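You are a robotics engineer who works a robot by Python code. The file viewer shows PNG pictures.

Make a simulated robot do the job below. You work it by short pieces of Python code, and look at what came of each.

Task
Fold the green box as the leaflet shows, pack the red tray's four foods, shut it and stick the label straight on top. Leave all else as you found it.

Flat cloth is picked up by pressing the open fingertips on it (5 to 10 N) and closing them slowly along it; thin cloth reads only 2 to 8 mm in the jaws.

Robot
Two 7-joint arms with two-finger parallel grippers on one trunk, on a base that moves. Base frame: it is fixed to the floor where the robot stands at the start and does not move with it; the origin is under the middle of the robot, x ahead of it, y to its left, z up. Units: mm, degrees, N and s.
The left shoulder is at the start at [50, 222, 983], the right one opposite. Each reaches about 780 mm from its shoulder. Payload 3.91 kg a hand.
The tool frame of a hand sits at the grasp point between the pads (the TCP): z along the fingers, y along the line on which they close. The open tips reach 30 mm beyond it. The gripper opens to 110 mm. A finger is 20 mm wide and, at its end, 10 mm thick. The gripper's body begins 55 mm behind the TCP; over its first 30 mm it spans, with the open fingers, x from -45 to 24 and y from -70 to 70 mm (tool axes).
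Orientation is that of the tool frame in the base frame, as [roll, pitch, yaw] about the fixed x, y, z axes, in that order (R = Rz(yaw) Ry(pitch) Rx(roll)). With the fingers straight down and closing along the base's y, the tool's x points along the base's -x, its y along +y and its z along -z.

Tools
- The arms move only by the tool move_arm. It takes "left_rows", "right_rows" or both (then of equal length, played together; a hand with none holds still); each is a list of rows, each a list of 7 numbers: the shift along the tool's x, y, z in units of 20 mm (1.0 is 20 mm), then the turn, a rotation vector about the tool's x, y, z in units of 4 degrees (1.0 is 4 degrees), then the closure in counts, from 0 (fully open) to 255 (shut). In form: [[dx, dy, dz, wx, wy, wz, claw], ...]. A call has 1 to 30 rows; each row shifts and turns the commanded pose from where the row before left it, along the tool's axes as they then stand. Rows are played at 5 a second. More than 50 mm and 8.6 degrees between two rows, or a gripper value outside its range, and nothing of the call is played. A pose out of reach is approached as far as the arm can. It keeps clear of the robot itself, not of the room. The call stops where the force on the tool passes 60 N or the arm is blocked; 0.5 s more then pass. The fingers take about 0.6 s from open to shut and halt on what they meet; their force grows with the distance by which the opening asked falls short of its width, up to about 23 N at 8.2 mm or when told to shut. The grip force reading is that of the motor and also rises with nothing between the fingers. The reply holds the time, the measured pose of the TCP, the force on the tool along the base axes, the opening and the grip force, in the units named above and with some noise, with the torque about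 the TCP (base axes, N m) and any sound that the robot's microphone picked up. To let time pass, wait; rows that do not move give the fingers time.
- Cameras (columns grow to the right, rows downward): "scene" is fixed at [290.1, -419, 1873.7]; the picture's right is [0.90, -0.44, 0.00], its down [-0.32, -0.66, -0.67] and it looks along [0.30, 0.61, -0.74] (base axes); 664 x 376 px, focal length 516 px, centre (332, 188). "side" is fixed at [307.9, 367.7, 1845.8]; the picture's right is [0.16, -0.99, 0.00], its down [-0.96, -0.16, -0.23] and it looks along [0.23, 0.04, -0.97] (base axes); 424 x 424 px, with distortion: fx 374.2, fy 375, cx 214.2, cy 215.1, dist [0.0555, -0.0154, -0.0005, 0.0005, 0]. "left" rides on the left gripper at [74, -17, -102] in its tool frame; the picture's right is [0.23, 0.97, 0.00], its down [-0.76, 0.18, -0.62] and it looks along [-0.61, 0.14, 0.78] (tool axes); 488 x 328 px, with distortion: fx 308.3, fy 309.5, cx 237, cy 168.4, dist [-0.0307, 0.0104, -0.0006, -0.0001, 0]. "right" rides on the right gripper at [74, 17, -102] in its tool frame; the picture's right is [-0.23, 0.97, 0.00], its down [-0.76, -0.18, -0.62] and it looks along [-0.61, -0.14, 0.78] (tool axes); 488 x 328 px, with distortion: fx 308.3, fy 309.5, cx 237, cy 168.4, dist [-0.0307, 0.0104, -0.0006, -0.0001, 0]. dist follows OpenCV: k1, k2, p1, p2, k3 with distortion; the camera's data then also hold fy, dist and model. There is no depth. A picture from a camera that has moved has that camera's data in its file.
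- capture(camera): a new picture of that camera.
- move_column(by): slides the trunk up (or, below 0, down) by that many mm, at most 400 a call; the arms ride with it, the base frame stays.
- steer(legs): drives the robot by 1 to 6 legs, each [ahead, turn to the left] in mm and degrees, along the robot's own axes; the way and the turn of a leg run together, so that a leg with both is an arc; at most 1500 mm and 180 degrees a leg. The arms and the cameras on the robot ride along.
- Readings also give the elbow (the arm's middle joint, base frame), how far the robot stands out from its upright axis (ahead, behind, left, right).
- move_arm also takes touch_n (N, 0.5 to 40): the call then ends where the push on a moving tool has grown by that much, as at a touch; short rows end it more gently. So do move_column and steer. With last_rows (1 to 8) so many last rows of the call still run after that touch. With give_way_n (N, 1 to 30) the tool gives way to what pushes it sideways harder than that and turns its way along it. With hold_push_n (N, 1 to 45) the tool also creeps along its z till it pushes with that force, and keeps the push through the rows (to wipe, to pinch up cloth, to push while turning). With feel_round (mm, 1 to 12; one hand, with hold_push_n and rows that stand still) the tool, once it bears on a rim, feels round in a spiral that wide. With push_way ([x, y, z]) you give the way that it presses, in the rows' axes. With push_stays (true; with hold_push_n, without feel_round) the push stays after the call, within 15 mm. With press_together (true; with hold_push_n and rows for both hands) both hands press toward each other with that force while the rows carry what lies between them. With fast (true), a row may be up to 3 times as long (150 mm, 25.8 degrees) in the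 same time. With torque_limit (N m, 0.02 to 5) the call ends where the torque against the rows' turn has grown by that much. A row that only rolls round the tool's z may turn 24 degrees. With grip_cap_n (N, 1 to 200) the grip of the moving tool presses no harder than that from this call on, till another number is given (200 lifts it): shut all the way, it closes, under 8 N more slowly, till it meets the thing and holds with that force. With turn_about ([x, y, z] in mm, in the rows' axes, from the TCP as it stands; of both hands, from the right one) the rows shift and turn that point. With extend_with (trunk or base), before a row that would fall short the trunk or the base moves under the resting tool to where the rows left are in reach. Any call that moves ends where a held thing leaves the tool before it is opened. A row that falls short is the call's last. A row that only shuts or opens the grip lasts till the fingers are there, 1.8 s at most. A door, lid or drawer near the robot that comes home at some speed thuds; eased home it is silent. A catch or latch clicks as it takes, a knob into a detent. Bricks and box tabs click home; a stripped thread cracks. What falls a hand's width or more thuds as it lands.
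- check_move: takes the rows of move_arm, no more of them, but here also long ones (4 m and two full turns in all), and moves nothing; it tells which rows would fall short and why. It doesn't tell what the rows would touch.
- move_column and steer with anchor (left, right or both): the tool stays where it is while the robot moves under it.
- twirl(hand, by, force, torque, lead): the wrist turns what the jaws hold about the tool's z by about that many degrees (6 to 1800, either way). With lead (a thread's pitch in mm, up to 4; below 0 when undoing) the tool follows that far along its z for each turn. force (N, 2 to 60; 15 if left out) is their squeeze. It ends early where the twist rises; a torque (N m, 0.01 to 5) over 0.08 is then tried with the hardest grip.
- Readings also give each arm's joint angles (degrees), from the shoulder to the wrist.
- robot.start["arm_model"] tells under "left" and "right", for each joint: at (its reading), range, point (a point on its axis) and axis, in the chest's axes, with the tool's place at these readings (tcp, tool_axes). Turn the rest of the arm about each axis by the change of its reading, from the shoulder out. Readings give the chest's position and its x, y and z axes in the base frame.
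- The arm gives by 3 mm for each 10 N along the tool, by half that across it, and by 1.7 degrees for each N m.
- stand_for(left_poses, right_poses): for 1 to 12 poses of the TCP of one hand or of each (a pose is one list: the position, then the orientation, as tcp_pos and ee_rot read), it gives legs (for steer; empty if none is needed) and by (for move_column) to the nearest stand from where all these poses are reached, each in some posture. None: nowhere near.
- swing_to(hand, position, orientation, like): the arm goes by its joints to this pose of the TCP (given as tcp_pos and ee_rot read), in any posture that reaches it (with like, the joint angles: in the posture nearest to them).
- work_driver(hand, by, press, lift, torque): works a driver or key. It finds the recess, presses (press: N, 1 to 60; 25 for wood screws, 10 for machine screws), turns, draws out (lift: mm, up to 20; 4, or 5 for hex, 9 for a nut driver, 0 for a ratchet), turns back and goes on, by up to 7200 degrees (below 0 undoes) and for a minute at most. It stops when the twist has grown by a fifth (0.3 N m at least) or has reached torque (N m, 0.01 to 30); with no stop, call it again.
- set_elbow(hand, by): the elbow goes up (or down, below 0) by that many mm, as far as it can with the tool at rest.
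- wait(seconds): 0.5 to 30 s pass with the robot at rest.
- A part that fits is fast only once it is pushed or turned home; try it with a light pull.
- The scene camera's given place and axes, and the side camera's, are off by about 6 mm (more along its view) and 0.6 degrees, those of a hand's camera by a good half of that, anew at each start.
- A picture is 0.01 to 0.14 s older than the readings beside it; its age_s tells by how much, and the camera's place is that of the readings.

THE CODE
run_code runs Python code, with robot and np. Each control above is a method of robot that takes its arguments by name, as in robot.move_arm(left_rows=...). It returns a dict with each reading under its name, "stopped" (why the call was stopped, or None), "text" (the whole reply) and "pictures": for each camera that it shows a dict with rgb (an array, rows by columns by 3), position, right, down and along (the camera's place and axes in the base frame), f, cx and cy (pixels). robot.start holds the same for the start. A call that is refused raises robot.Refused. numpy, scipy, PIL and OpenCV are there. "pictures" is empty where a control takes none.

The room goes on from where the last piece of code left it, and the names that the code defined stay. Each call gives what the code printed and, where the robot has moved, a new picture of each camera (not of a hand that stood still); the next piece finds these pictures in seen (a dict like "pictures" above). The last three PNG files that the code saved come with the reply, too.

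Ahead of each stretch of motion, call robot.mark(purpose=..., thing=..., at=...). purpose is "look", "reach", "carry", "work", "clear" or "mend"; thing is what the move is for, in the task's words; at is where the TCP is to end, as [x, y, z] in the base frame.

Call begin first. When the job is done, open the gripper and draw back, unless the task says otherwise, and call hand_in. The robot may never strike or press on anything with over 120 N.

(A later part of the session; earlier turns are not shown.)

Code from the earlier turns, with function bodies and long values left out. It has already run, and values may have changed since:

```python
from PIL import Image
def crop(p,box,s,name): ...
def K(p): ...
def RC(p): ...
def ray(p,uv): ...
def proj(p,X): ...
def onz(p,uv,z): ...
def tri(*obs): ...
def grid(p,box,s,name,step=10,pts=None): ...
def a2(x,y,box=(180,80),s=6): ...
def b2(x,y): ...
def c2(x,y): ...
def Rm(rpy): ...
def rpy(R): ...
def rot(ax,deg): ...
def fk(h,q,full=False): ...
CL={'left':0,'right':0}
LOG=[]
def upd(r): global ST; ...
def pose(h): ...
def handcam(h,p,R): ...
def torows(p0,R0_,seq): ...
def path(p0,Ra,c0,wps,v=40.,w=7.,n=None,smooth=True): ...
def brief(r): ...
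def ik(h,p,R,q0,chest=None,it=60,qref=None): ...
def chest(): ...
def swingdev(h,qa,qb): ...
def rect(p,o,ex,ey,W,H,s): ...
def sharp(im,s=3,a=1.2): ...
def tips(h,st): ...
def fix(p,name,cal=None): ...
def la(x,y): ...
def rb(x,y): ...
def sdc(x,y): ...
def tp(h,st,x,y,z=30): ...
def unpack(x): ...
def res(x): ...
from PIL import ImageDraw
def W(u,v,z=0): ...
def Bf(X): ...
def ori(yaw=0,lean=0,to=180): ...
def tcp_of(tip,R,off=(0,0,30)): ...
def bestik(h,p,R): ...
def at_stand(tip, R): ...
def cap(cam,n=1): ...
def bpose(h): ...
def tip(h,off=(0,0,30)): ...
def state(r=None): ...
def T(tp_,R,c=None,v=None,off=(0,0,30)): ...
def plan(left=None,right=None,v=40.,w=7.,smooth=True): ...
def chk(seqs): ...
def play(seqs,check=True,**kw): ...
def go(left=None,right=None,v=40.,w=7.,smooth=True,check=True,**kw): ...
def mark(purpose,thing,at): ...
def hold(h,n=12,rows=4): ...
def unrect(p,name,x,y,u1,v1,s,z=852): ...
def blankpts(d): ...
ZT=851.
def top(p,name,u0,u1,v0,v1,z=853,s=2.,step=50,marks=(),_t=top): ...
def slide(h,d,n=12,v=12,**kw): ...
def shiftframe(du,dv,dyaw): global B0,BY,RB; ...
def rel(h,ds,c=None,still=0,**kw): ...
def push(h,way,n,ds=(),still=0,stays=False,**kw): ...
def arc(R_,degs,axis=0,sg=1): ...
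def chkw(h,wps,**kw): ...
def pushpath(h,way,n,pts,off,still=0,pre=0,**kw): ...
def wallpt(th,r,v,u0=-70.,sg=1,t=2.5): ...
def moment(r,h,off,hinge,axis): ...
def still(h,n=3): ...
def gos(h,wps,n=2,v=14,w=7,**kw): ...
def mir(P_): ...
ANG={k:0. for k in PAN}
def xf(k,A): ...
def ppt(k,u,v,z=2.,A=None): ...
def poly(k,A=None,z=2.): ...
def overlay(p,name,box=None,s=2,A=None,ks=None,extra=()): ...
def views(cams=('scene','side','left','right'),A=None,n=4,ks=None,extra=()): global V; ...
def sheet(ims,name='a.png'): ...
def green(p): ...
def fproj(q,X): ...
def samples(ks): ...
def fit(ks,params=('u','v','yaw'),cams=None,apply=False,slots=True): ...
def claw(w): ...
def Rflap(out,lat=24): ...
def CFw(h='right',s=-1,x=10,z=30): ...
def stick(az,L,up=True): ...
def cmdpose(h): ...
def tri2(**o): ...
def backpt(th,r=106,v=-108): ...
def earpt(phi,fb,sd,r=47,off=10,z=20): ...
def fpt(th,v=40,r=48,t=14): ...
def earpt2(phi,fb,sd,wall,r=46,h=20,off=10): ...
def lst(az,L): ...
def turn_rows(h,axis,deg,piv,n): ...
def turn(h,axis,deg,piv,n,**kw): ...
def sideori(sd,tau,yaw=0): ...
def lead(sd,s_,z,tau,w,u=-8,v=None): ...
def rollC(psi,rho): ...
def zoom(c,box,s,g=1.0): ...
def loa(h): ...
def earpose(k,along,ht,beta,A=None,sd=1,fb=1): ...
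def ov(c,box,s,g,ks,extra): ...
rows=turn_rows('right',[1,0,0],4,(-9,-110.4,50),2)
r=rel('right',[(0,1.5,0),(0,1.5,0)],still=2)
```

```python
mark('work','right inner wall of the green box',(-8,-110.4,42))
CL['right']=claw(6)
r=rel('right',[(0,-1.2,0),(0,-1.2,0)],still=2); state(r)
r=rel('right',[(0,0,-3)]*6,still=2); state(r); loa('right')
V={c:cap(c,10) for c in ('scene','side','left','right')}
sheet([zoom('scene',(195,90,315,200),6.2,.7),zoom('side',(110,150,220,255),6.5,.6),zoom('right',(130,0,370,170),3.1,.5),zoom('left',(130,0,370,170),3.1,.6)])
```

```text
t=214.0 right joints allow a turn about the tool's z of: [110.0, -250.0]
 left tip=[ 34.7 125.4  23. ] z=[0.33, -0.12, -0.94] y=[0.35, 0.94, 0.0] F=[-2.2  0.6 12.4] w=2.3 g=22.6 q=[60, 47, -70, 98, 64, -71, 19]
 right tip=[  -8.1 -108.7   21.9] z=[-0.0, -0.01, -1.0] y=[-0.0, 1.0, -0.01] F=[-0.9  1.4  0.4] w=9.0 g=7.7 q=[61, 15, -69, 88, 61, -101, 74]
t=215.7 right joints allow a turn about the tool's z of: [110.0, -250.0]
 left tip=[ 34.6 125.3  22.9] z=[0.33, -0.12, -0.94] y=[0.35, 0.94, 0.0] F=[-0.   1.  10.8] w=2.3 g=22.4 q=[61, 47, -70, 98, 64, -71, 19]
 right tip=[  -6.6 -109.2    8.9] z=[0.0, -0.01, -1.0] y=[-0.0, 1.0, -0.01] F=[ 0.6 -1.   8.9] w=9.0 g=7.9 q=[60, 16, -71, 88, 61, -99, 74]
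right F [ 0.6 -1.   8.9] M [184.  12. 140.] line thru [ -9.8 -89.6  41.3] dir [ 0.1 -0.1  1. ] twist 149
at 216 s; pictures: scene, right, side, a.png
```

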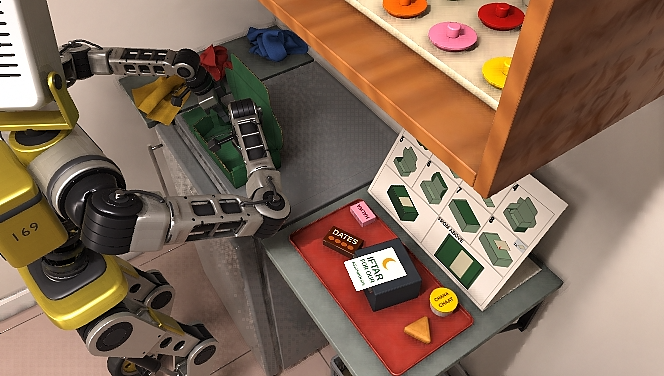

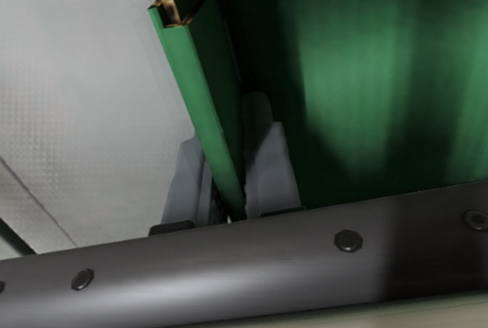

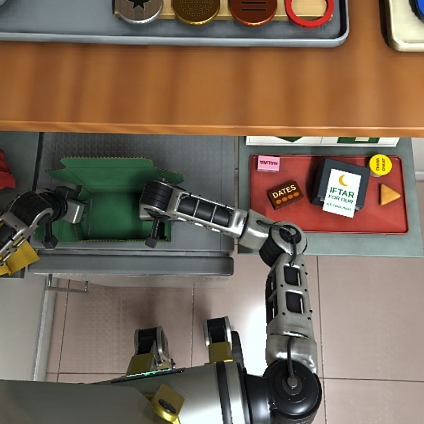

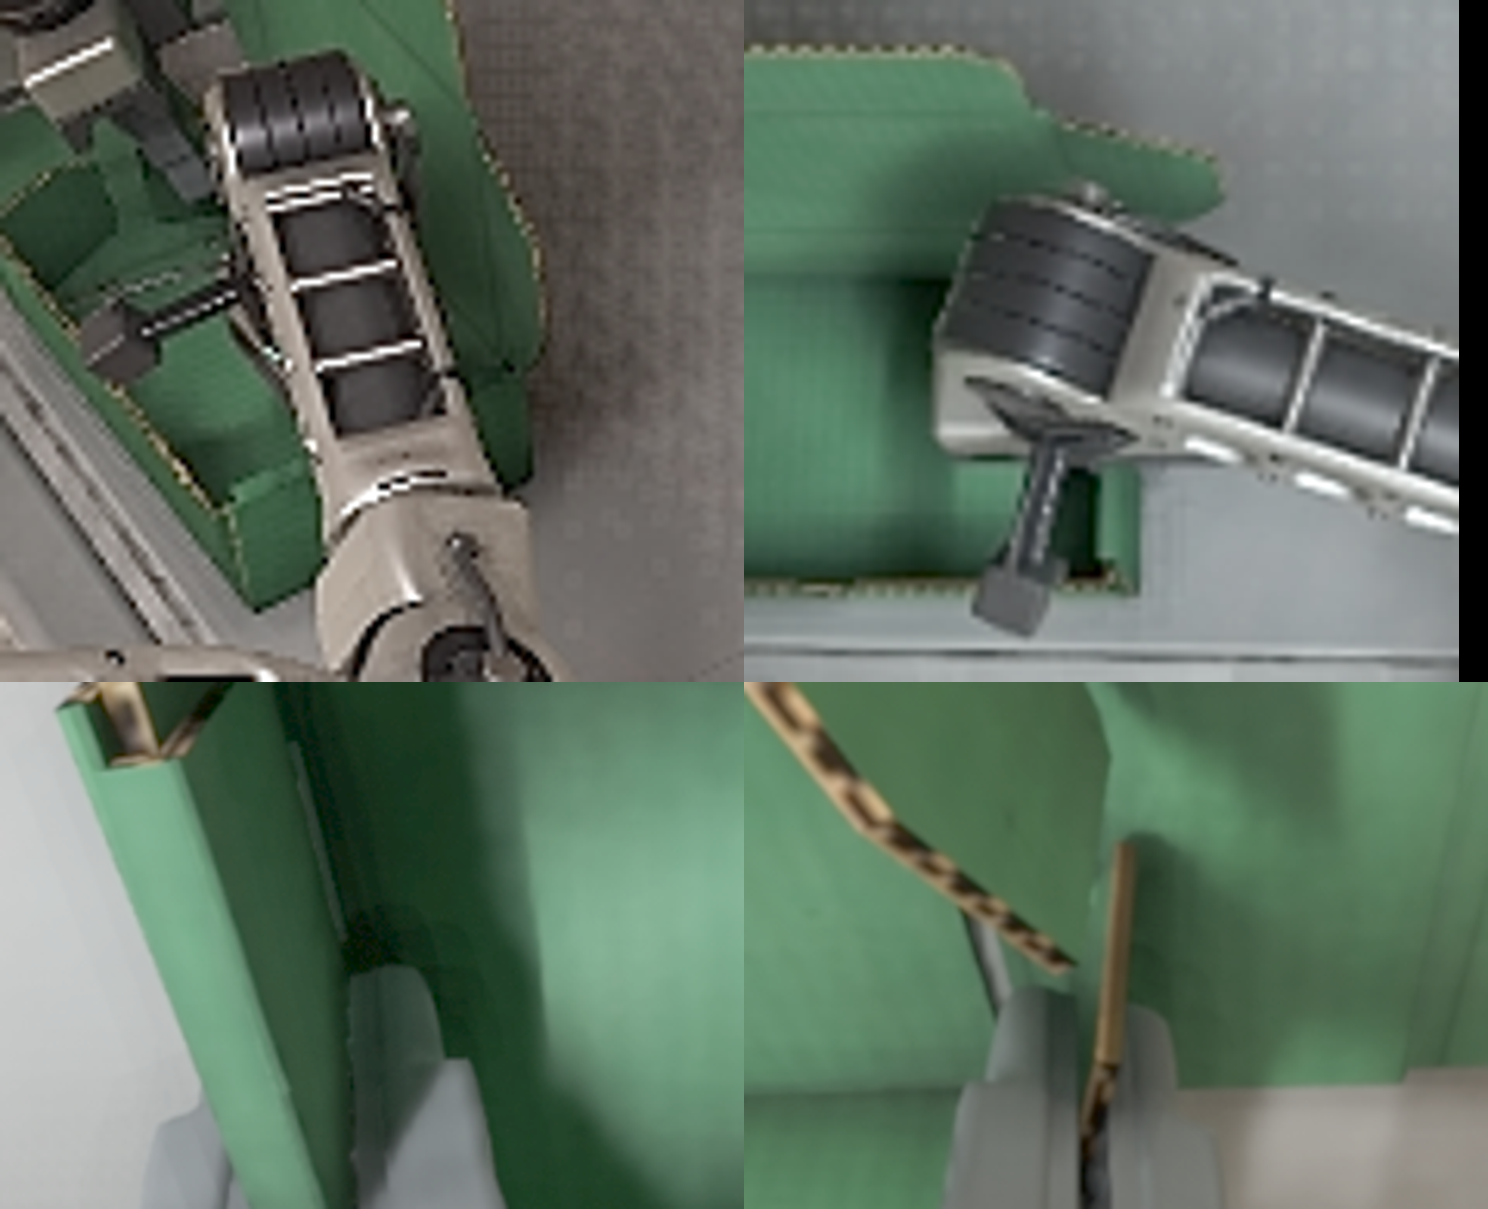

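```python
Vr=cap('right',40)
a=Vr['rgb'].astype(float)
def enh(a,box,s,lo,hi,g=.7):
    x=a[box[1]:box[3],box[0]:box[2]];x=np.clip((x-lo)/(hi-lo),0,1)**g
    im=Image.fromarray((255*x).astype(np.uint8));return im.resize((int(im.width*s),int(im.height*s)),Image.BICUBIC)
print(a[40,215:250].round().astype(int).tolist())
sheet([enh(a,(200,0,290,110),8,0,45,.8),enh(a,(140,0,230,110),8,0,160,.7)])
q=fix(Vr,'right');print(Bf(q['position']))
for uv,z in [((130+290/3.1,(740-682)/3.1),3),((130+345/3.1,(935-682)/3.1),3),((130+105/3.1,(770-682)/3.1),68.6),((130+180/3.1,(760-682)/3.1),68.6),((130+57/3.1,(710-682)/3.1),67.1),((130+85/3.1,(697-682)/3.1),67.1),((130+115/3.1,(690-682)/3.1),64),((130+145/3.1,(750-682)/3.1),64)]:
    print(np.round(uv,1),Bf(onz(q,np.array(uv)-.5,ZT+z)).round(1))
```

```text
[[7, 22, 9], [7, 21, 9], [7, 21, 9], [7, 21, 9], [7, 21, 9], [6, 20, 8], [7, 20, 8], [6, 19, 8], [6, 18, 8], [5, 17, 7], [5, 15, 6], [4, 13, 5], [4, 12, 5], [7, 15, 9], [8, 16, 9], [7, 14, 9], [3, 9, 5], [0, 3, 0], [0, 3, 1], [0, 4, 1], [0, 4, 1], [0, 4, 1], [0, 4, 1], [0, 4, 1], [1, 5, 2], [2, 6, 2], [1, 6, 2], [1, 6, 2], [1, 6, 2], [1, 6, 2], [2, 7, 2], [2, 7, 2], [1, 8, 2], [2, 8, 3], [2, 9, 3]]
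[-77.9 -91.  136.8]
[223.5  18.7] [ -49.2 -105.     3. ]
[241.3  81.6] [ -21.6 -104.1    3. ]
[163.9  28.4] [ -64.4 -110.8   68.6]
[188.1  25.2] [ -63.8 -105.6   68.6]
[148.4   9. ] [ -68.5 -112.9   67.1]
[157.4   4.8] [ -68.8 -110.8   67.1]
[167.1   2.6] [ -68.3 -109.5   64. ]
[176.8  21.9] [ -64.1 -108.8   64. ]
at 216 s; pictures: a.png
```

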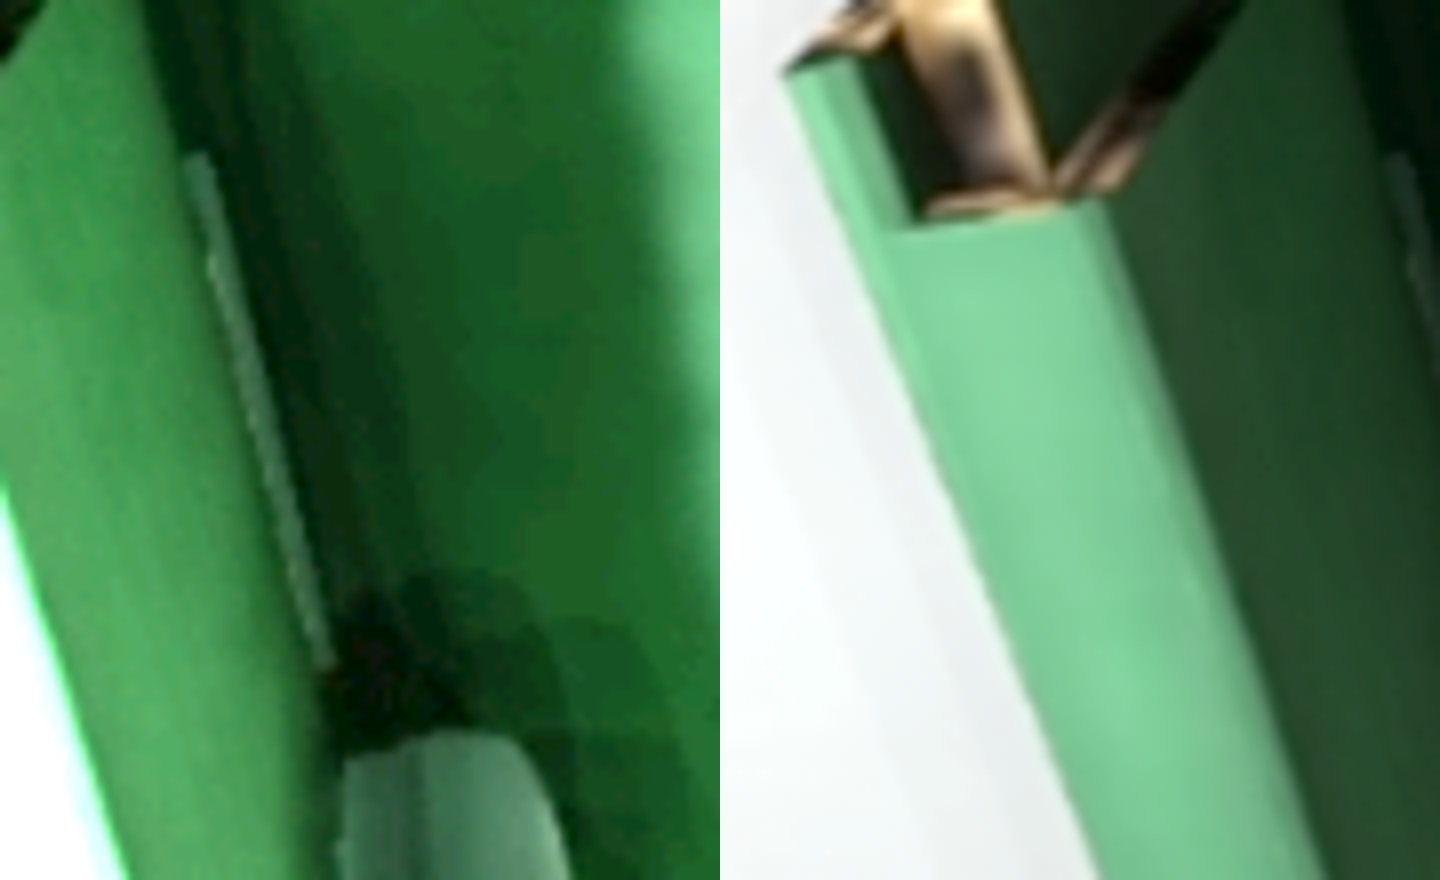

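```python
def pz(x,y,z): return Bf(onz(q,np.array([140+(x-720)/8-.5,y/8-.5]),ZT+z)).round(2)
for n,(x,y) in dict(A=(783,72),B=(855,58),C=(912,225),D=(890,235),M1=(960,226),M2=(1040,211),E=(1100,198),o1=(880,310),o2=(1100,875),i1=(1110,215),i2=(1325,875)).items(): print(n,pz(x,y,68))
from scipy.ndimage import gaussian_filter
im=enh(a,(140,0,200,45),22,0,160,.7);d_=ImageDraw.Draw(im)
for pR_,col in((90,(255,0,0)),(70,(255,255,0)),(50,(0,128,255))):
    b=np.radians(pR_);yw=np.radians(1.0)
    P0=np.array([-64.5,-111.6,67.1]);P1=P0+6*np.array([-np.sin(yw)*np.sin(b),np.sin(b),np.cos(b)]);nn=1.5*np.array([0,-np.cos(b),np.sin(b)])
    uv=(proj(q,np.array([W(*(P0+nn)),W(*(P1+nn))]))+.5-[140,0])*22
    d_.line([tuple(x) for x in uv],fill=col,width=2)
im.save('a.png')
print([k for x in LOG[-14:] for k in x.keys() if k not in LOG[-8].keys()])
```

```text
A [ -68.6 -112.7   68. ]
B [ -68.5 -110.8   68. ]
C [ -64.4 -110.9   68. ]
D [ -64.3 -111.6   68. ]
M1 [ -64.  -109.7   68. ]
M2 [ -63.9 -107.5   68. ]
E [ -63.8 -105.8   68. ]
o1 [ -62.5 -112.6   68. ]
o2 [ -45.  -112.5   68. ]
i1 [ -63.4 -105.7   68. ]
i2 [ -43.4 -105.6   68. ]
["left joints allow a turn about the tool's z of", "left joints allow a turn about the tool's z of", "left joints allow a turn about the tool's z of", "left joints allow a turn about the tool's z of"]
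at 216 s; pictures: a.png
```

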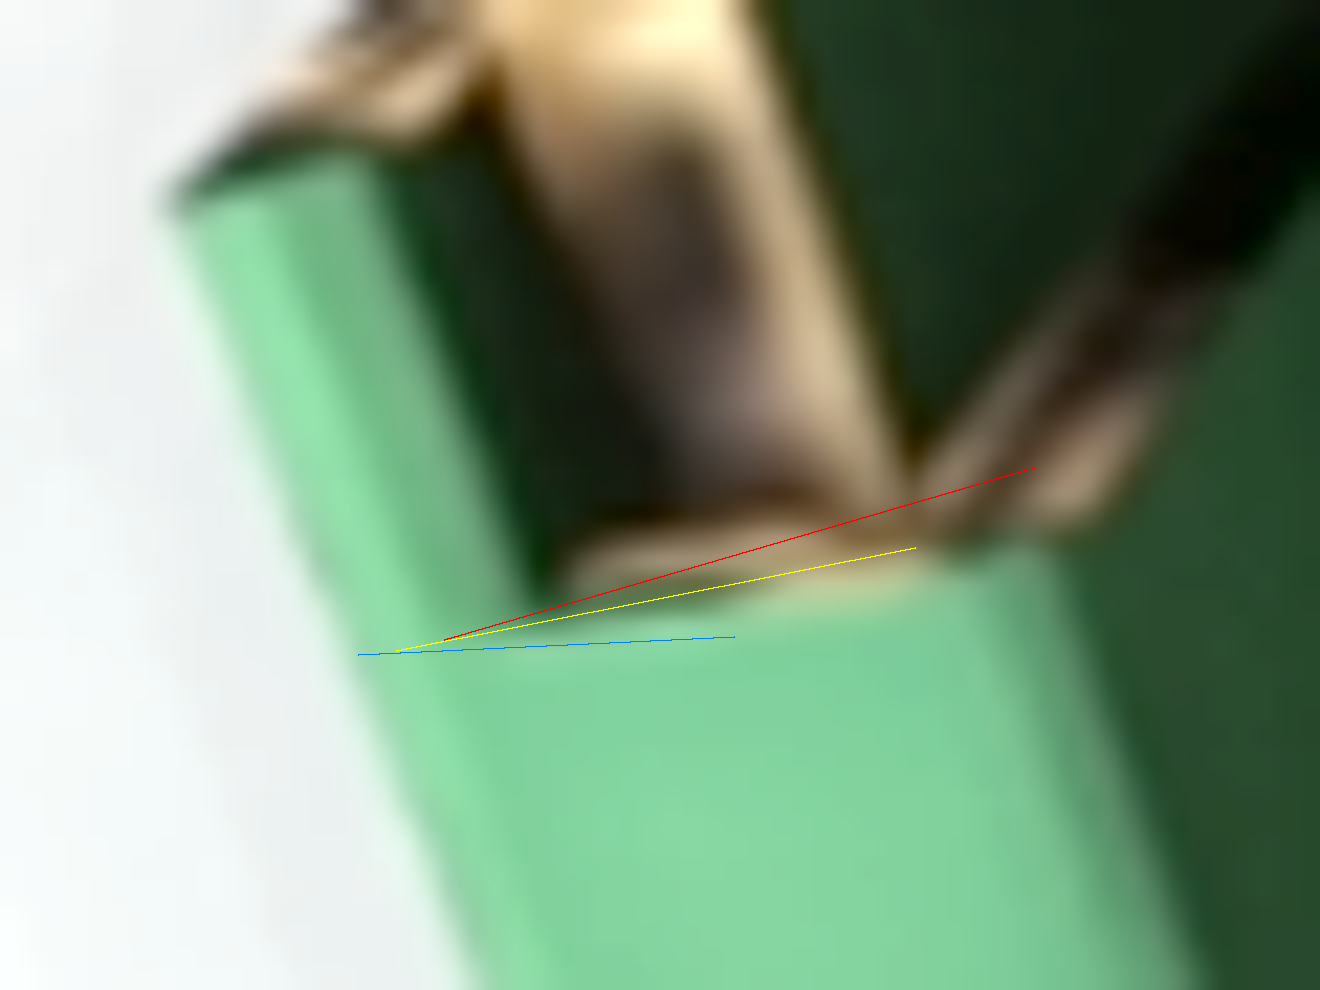

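```python
CL['right']=255
r=rel('right',[],still=2); state(r)
r=rel('right',[(0,0,-3)]*5,still=2); state(r); loa('right')
def spineview(n=20):
    global a,q
    Vr=cap('right',n);a=Vr['rgb'].astype(float);q=fix(Vr,'right')
    sheet([enh(a,(200,0,290,110),8,0,45,.8),enh(a,(135,0,225,110),8,0,160,.7)])
spineview()
```

```text
t=216.5 right joints allow a turn about the tool's z of: [110.0, -250.0]
 left tip=[ 34.6 125.3  22.9] z=[0.33, -0.12, -0.94] y=[0.35, 0.94, 0.0] F=[-0.8  0.  10.9] w=2.3 g=23.1 q=[61, 47, -70, 98, 64, -71, 19]
 right tip=[  -6.6 -109.1    8.7] z=[0.0, -0.01, -1.0] y=[-0.0, 1.0, -0.01] F=[-1.  -1.6  9. ] w=8.7 g=22.8 q=[60, 16, -71, 88, 61, -98, 74]
t=218.0 right joints allow a turn about the tool's z of: [120.0, -250.0]
 left tip=[ 34.5 125.2  22.8] z=[0.33, -0.12, -0.94] y=[0.35, 0.94, 0.01] F=[ 0.7  0.4 11.3] w=2.3 g=22.6 q=[61, 47, -70, 98, 64, -71, 19]
 right tip=[  -7.5 -108.4    3.7] z=[0.01, -0.0, -1.0] y=[-0.01, 1.0, -0.0] F=[-2.7 -1.9 25.6] w=8.7 g=23.1 q=[60, 16, -71, 87, 60, -98, 73]
right F [-2.7 -1.9 25.6] M [ 62.  11. 110.] line thru [  -8.4 -105.4   33.8] dir [-0.1 -0.1  1. ] twist 102
at 218 s; pictures: scene, right, side, a.png
```

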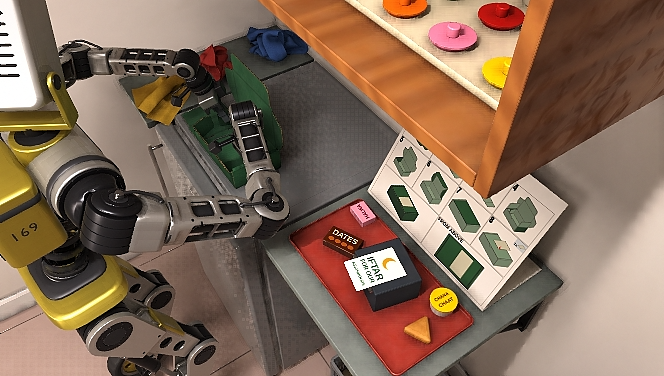

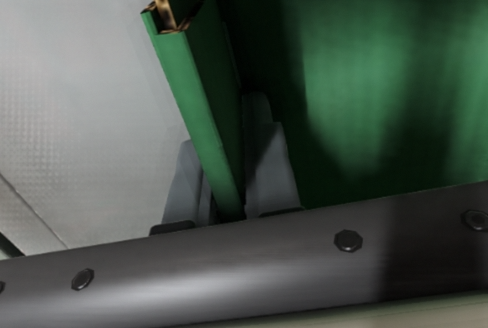

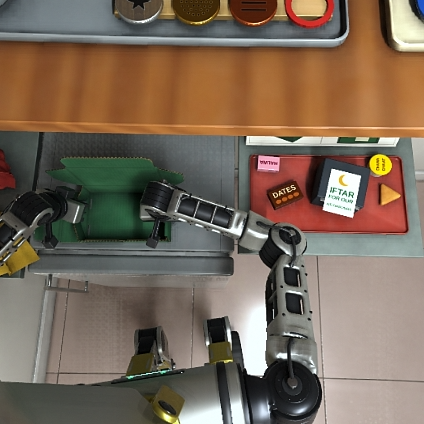

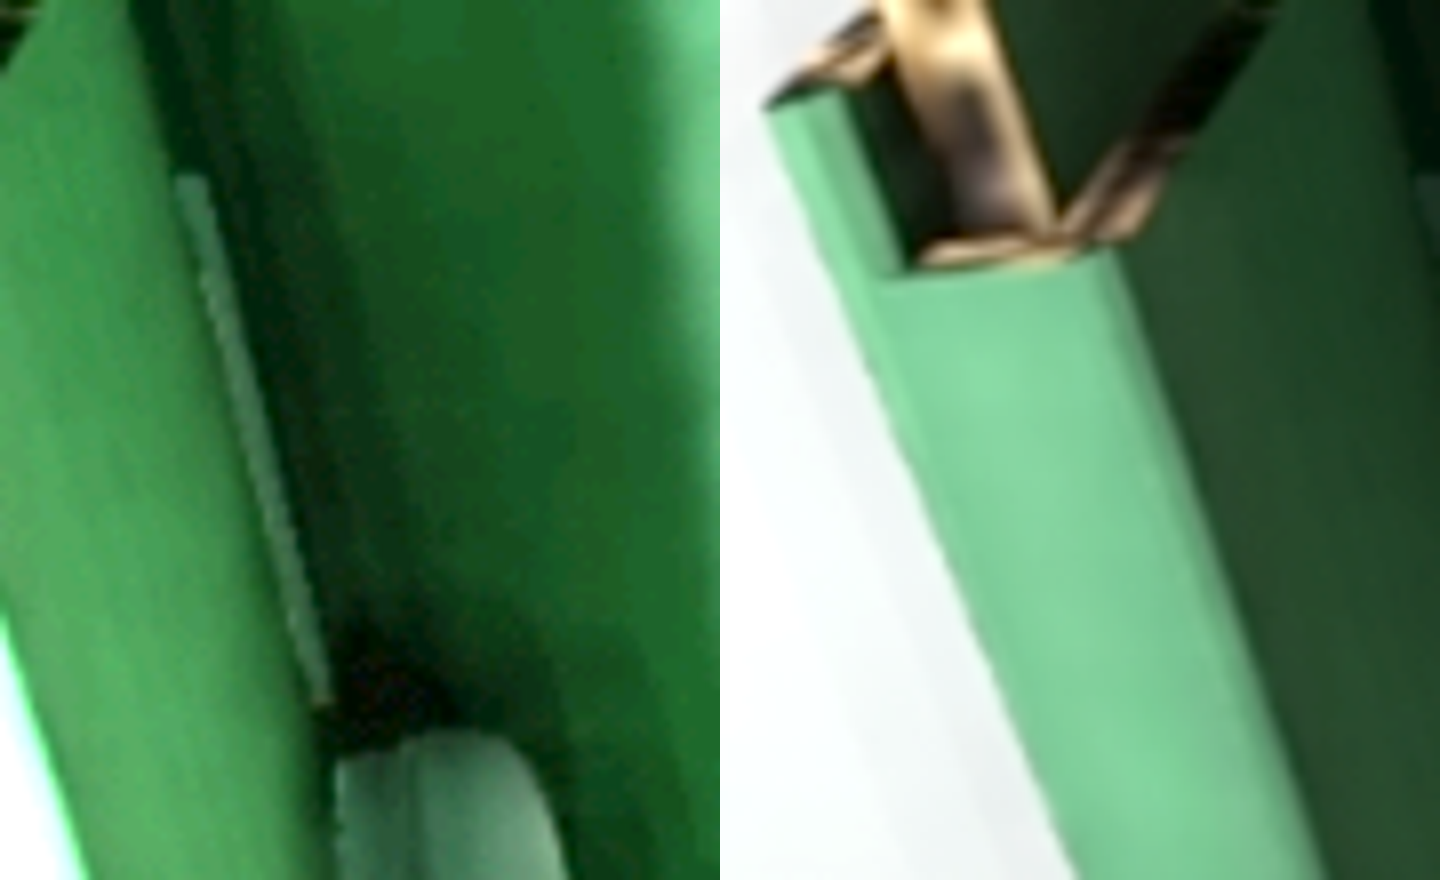

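```python
p,R=bpose('right')
R38=rot([0,1,0],-38)@R
print(R38.round(2))
t0=tip('right')
wps=[T(t0+[0,0,1],R,255),T(t0+[0,0,3],R,claw(13)),T((6,-108.7,14),rot([0,1,0],-16)@R,claw(13)),T((24,-108.7,27),R38,claw(13))]
print(chkw('right',wps,v=14))
mark('work','right inner wall of the green box',wps[-1][0])
r=gos('right',wps,n=0,v=14); 
CL['right']=claw(7.8)
r=rel('right',[],still=2); state(r); loa('right')
views(('scene','side','right'))
```

```text
[[-0.8 -0.   0.6]
 [-0.   1.  -0. ]
 [-0.6 -0.  -0.8]]
(8, 'every row is in reach')
t=220.7 right joints allow a turn about the tool's z of: [130.0, -310.0]
 left tip=[ 34.2 123.6  23.3] z=[0.33, -0.12, -0.94] y=[0.35, 0.94, 0.0] F=[-1.   2.4 12.4] w=2.3 g=23.4 q=[61, 47, -70, 98, 64, -71, 19]
 right tip=[  21.8 -112.4   27.4] z=[0.61, -0.0, -0.79] y=[-0.01, 1.0, -0.01] F=[-1.4 -1.8  0.4] w=10.9 g=7.4 q=[60, 20, -85, 108, 24, -95, 91]
right F [-1.4 -1.8  0.4] M [203.  70. 310.] line thru [-106.2  -16.8  101.4] dir [-0.6 -0.8  0.2] twist -123
at 221 s; pictures: scene, right, side, a.png
```

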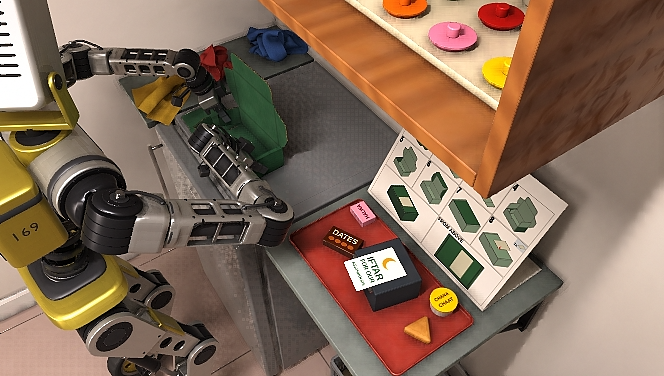

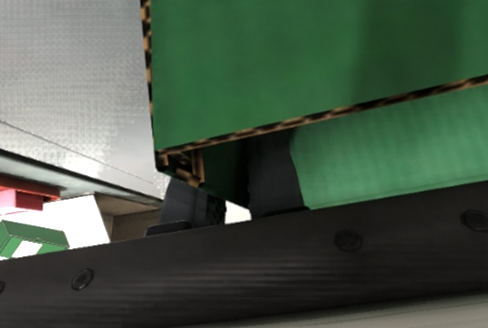

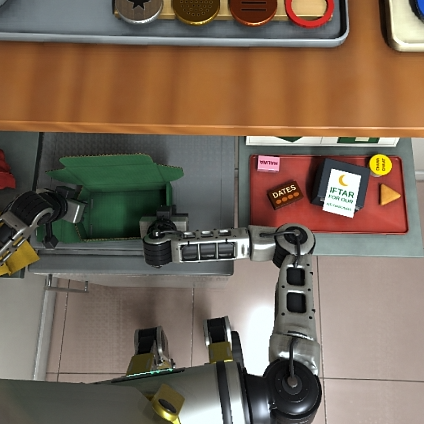

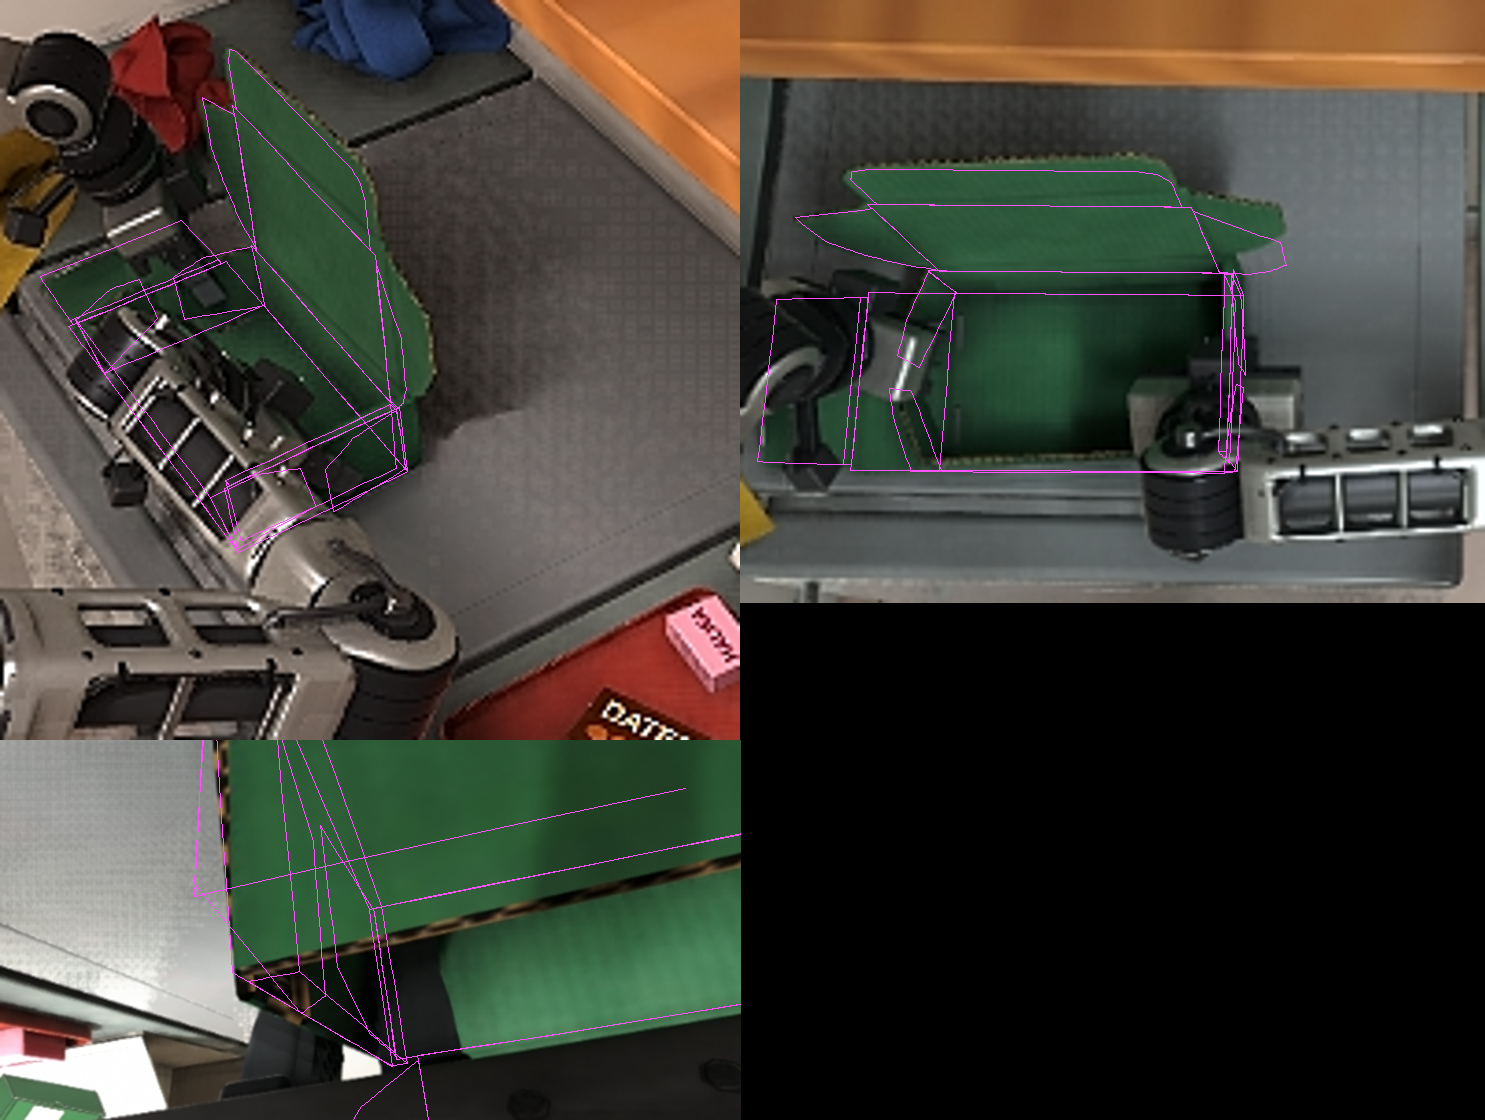

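```python
ANG['front']=86
for i in range(2): d=fit(['sL','iL','front','eFL','fL','tuck','fR'],params=('u','v','yaw','front','back','fR'),cams=('scene','side','left'),apply=True)
state()
Vr=cap('right',20);a=Vr['rgb'].astype(float);q=fix(Vr,'right');print(Bf(q['position']))
im=enh(a,(130,120,270,240),7,0,140,.6).rotate(180)
sheet([im,overlay(V['side'],'side',(30,110,240,280),3.0)])
```

```text
Traceback (most recent call last):
  File "code107", line 2, in <module>
    for i in range(2): d=fit(['sL','iL','front','eFL','fL','tuck','fR'],params=('u','v','yaw','front','back','fR'),cams=('scene','side','left'),apply=True)
                         ~~~^^^^^^^^^^^^^^^^^^^^^^^^^^^^^^^^^^^^^^^^^^^^^^^^^^^^^^^^^^^^^^^^^^^^^^^^^^^^^^^^^^^^^^^^^^^^^^^^^^^^^^^^^^^^^^^^^^^^^^^^^^^^^^^
  File "code43", line 24, in fit
    G={c:green(V[c]) for c in (cams or V)};Q={c:fix(V[c],c) for c in G}
               ~^^^
KeyError: 'left'
at 221 s; pictures: none, as the robot has not moved
```

```python
V={c:cap(c,6) for c in ('scene','side','left','right')}
shiftframe(5,0,2)
for i in range(2): d=fit(['sL','iL','front','eFL','fL','tuck','fR'],params=('u','v','yaw','front','back','fR'),cams=('scene','side','left'),apply=True)
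state()
Vr=cap('right',20);a=Vr['rgb'].astype(float);q=fix(Vr,'right');print(Bf(q['position']))
im=enh(a,(130,120,270,240),5.5,0,140,.6).rotate(180)
sheet([im,overlay(V['side'],'side',(30,110,240,280),3.5),overlay(V['right'],'right',(0,0,488,250),1.55),overlay(V['left'],'left',(0,0,488,250),1.5)])
```

```text
fit {'u': np.float64(2.4), 'v': np.float64(-2.2), 'yaw': np.float64(1.1), 'front': np.float64(6.8), 'back': np.float64(0.7), 'fR': np.float64(-9.8)} 128
fit {'u': np.float64(-0.2), 'v': np.float64(-0.0), 'yaw': np.float64(-0.1), 'front': np.float64(0.1), 'back': np.float64(-0.0), 'fR': np.float64(-0.3)} 128
 left tip=[ 33.5 124.1  23.3] z=[0.32, -0.14, -0.94] y=[0.4, 0.92, 0.0] F=[-0.9  2.4 12.4] w=2.3 g=23.4 q=[61, 47, -70, 98, 64, -71, 19]
 right tip=[   8.6 -110.9   27.4] z=[0.61, -0.04, -0.79] y=[0.05, 1.0, -0.01] F=[-1.5 -1.7  0.4] w=10.9 g=7.4 q=[60, 20, -85, 108, 24, -95, 91]
[-125.7  -85.    84.4]
at 221 s; pictures: a.png
```

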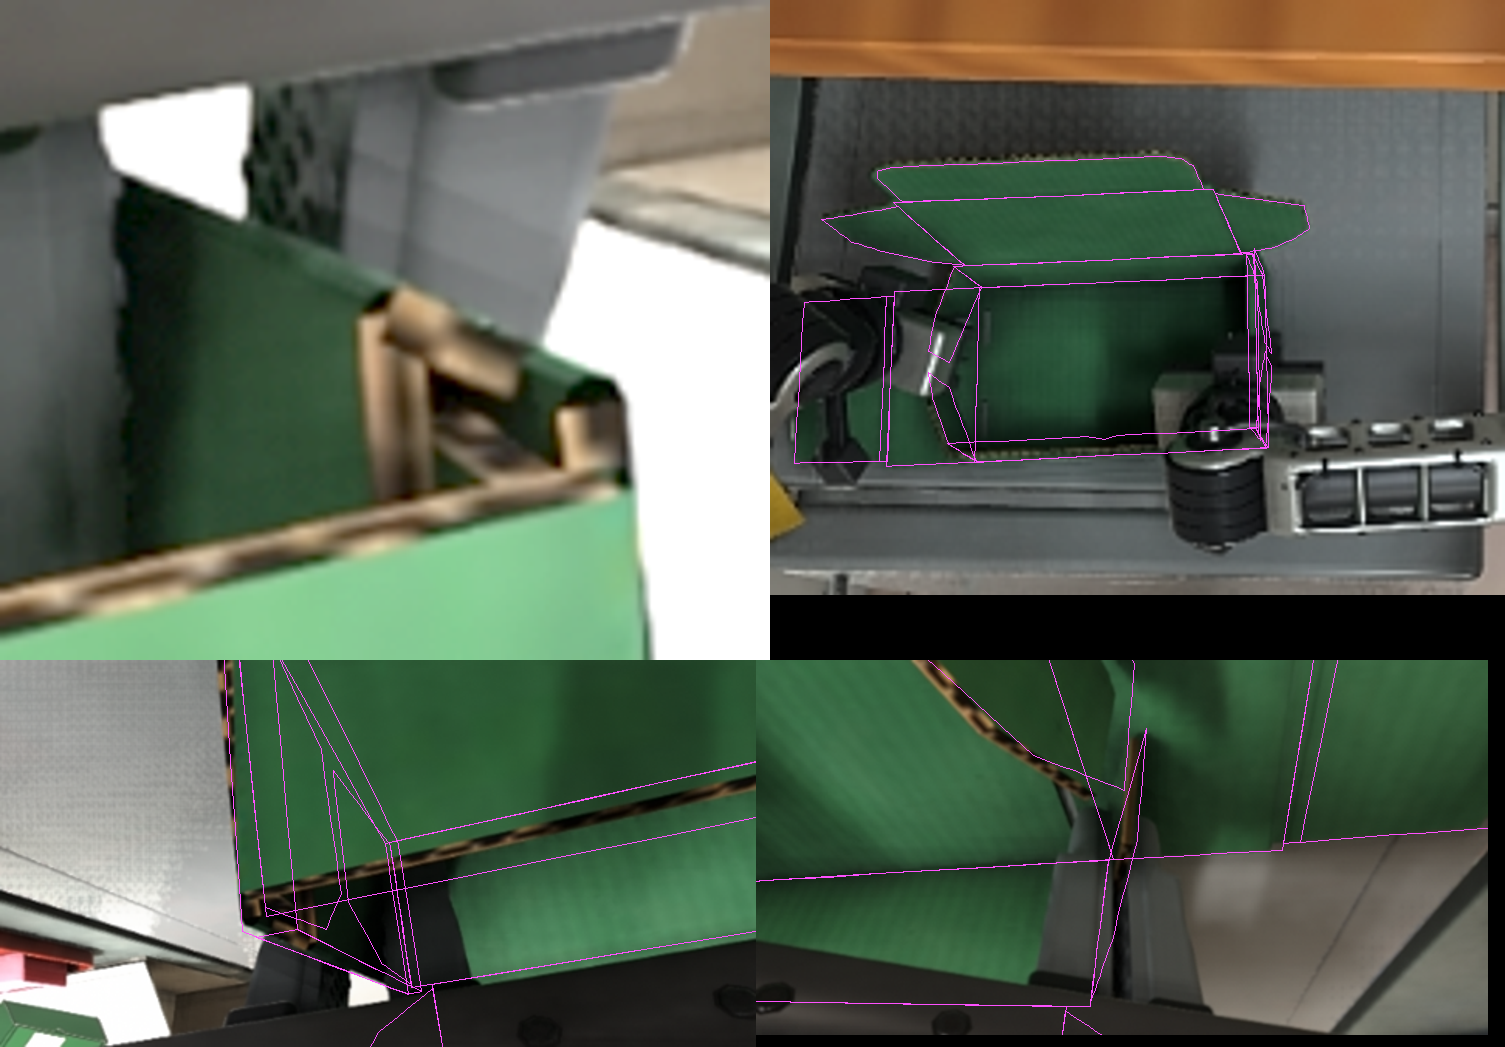

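```python
ANG['front']=85
mark('work','right inner wall of the green box',(-10,-110.5,38))
p,R=bpose('right');piv=np.array([-8,-110.9,50.])
seq=[]
for k in range(1,10):
    Rz=rot([0,0,1],min(3.,k*1.5));seq.append((piv+Rz@(p-piv)+[0,0,-2.6*k],Rz@R,CL['right']))
seq+=[seq[-1]]*2
r=upd(robot.move_arm(right_rows=torows(p,R,seq))); state(r); loa('right')
def endview(box=(130,120,270,240)):
    global a,q,V
    V={c:cap(c,6) for c in ('scene','side','left')};V['right']=cap('right',12);a=V['right']['rgb'].astype(float);q=fix(V['right'],'right')
    sheet([enh(a,box,5.5,0,140,.6).rotate(180),overlay(V['side'],'side',(30,110,240,280),3.5)])
endview()
```

```text
t=223.0 right joints allow a turn about the tool's z of: [130.0, -310.0]
 left tip=[ 33.4 123.8  23.3] z=[0.32, -0.13, -0.94] y=[0.4, 0.92, 0.01] F=[ 2.6 -0.2 11.6] w=2.3 g=23.1 q=[61, 47, -70, 97, 64, -71, 19]
 right tip=[   9.2 -111.3   15.1] z=[0.61, -0.01, -0.79] y=[0.0, 1.0, -0.01] F=[-3.1 -5.9 23.5] w=9.7 g=5.0 q=[59, 21, -86, 107, 23, -92, 89]
right F [-3.1 -5.9 23.5] M [ 59. 866.  70.] line thru [ -43.8 -108.4   35. ] dir [-0.1 -0.2  1. ] twist -149
at 223 s; pictures: scene, right, side, a.png
```

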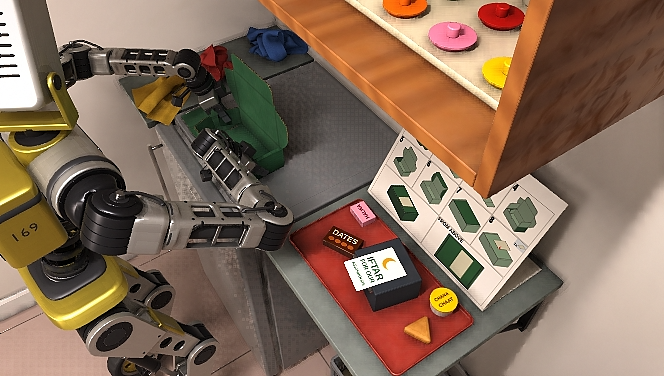

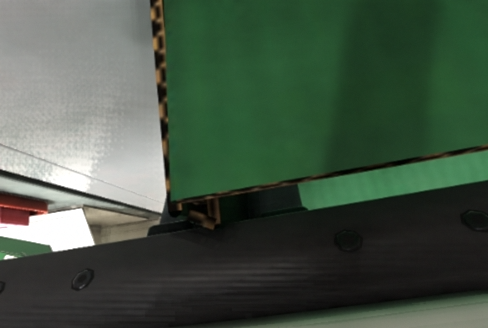

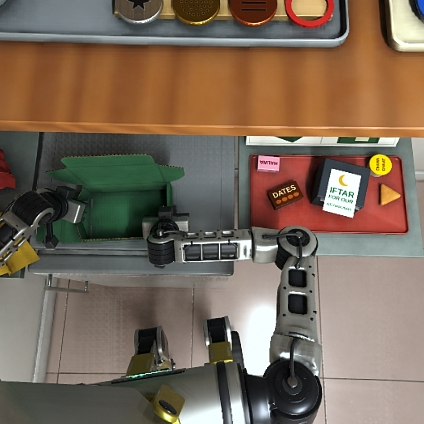

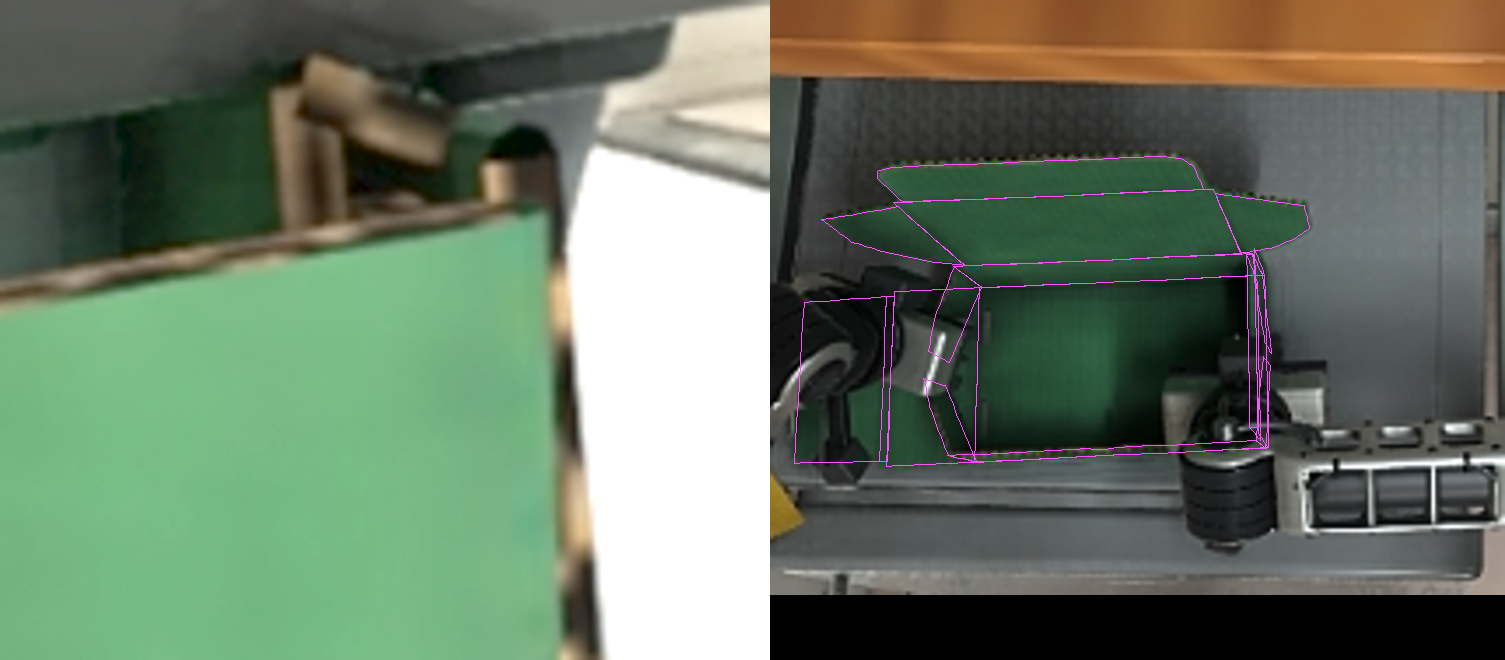

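```python
r=rel('right',[(0,0,-2.2)]*4,still=2); state(r); loa('right')
endview()
```

```text
t=224.5 right joints allow a turn about the tool's z of: [130.0, -310.0]
 left tip=[ 33.2 123.9  23.1] z=[0.32, -0.13, -0.94] y=[0.4, 0.92, 0.01] F=[ 2.6  1.  11.8] w=2.3 g=22.7 q=[60, 47, -70, 97, 63, -71, 19]
 right tip=[   8.3 -110.    12.3] z=[0.6, -0.01, -0.8] y=[0.01, 1.0, -0.0] F=[ -4. -10.  36.] w=10.6 g=6.8 q=[60, 21, -86, 106, 24, -91, 90]
right F [ -4. -10.  36.] M [  39. 1361.   20.] line thru [ -44.6 -108.8   32.7] dir [-0.1 -0.3  1. ] twist -347
at 225 s; pictures: scene, side, a.png
```

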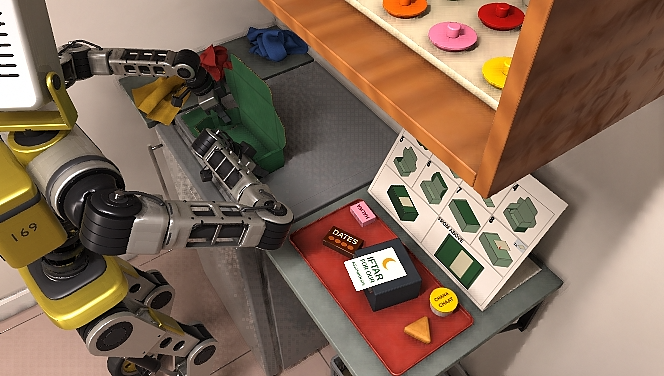

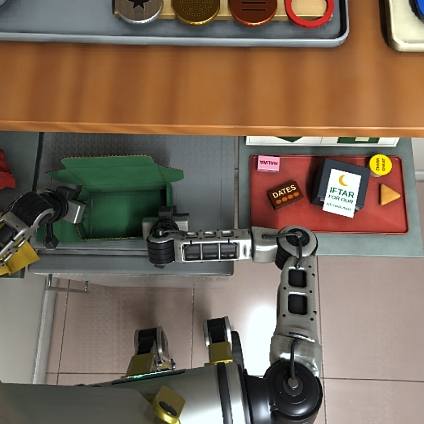

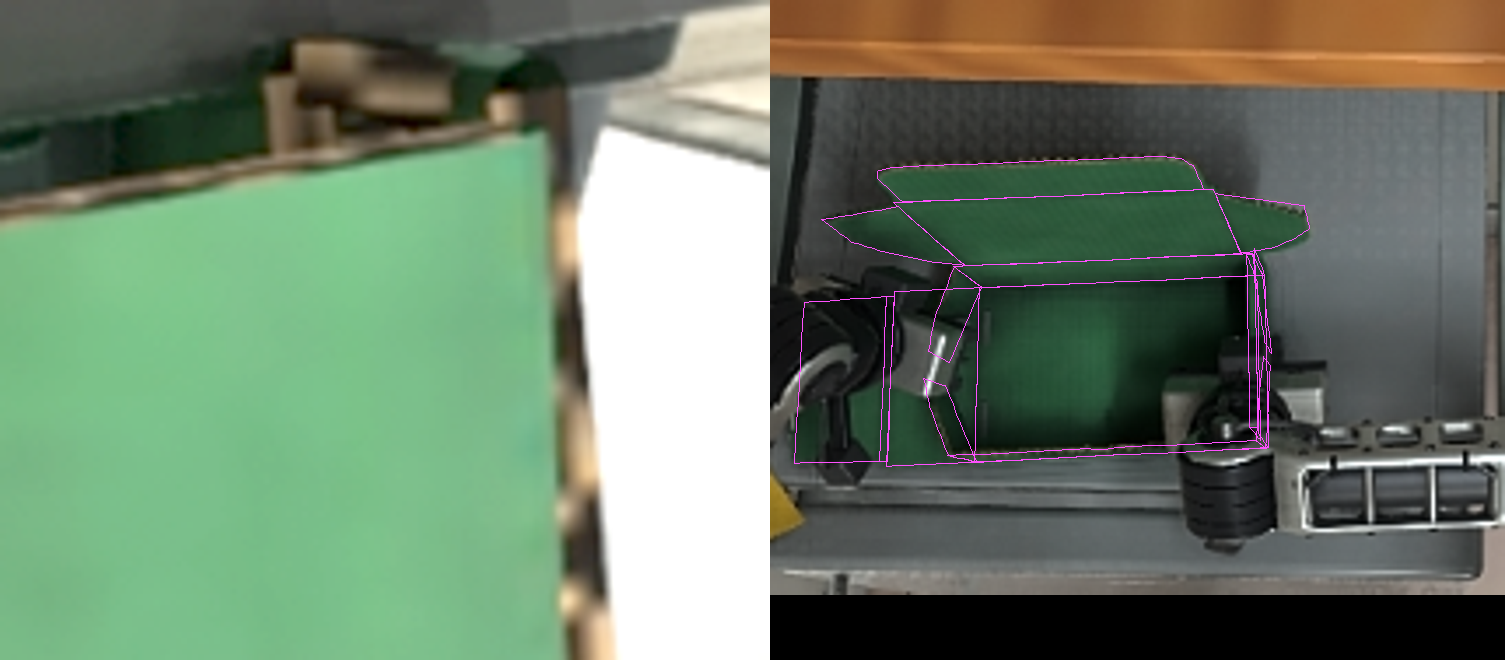

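```python
CL['right']=255
r=rel('right',[(0,-1.2,-1.5),(0,-1.0,-1.5)],still=3); state(r); loa('right')
endview()
```

```text
t=226.3 right joints allow a turn about the tool's z of: [130.0, -310.0] | heard: click, click
 left tip=[ 33.2 124.   23.1] z=[0.32, -0.13, -0.94] y=[0.4, 0.92, 0.01] F=[ 2.9  0.9 11.4] w=2.3 g=22.7 q=[60, 47, -70, 97, 63, -71, 19]
 right tip=[   8.3 -110.6   11.8] z=[0.6, -0.01, -0.8] y=[0.01, 1.0, -0.01] F=[-3.1 -5.7 39.4] w=9.0 g=23.0 q=[59, 21, -86, 106, 24, -91, 90]
right F [-3.1 -5.7 39.4] M [  96. 1533.    0.] line thru [ -47.5 -107.9   33.2] dir [-0.1 -0.1  1. ] twist -226
at 226 s; pictures: scene, side, a.png
```

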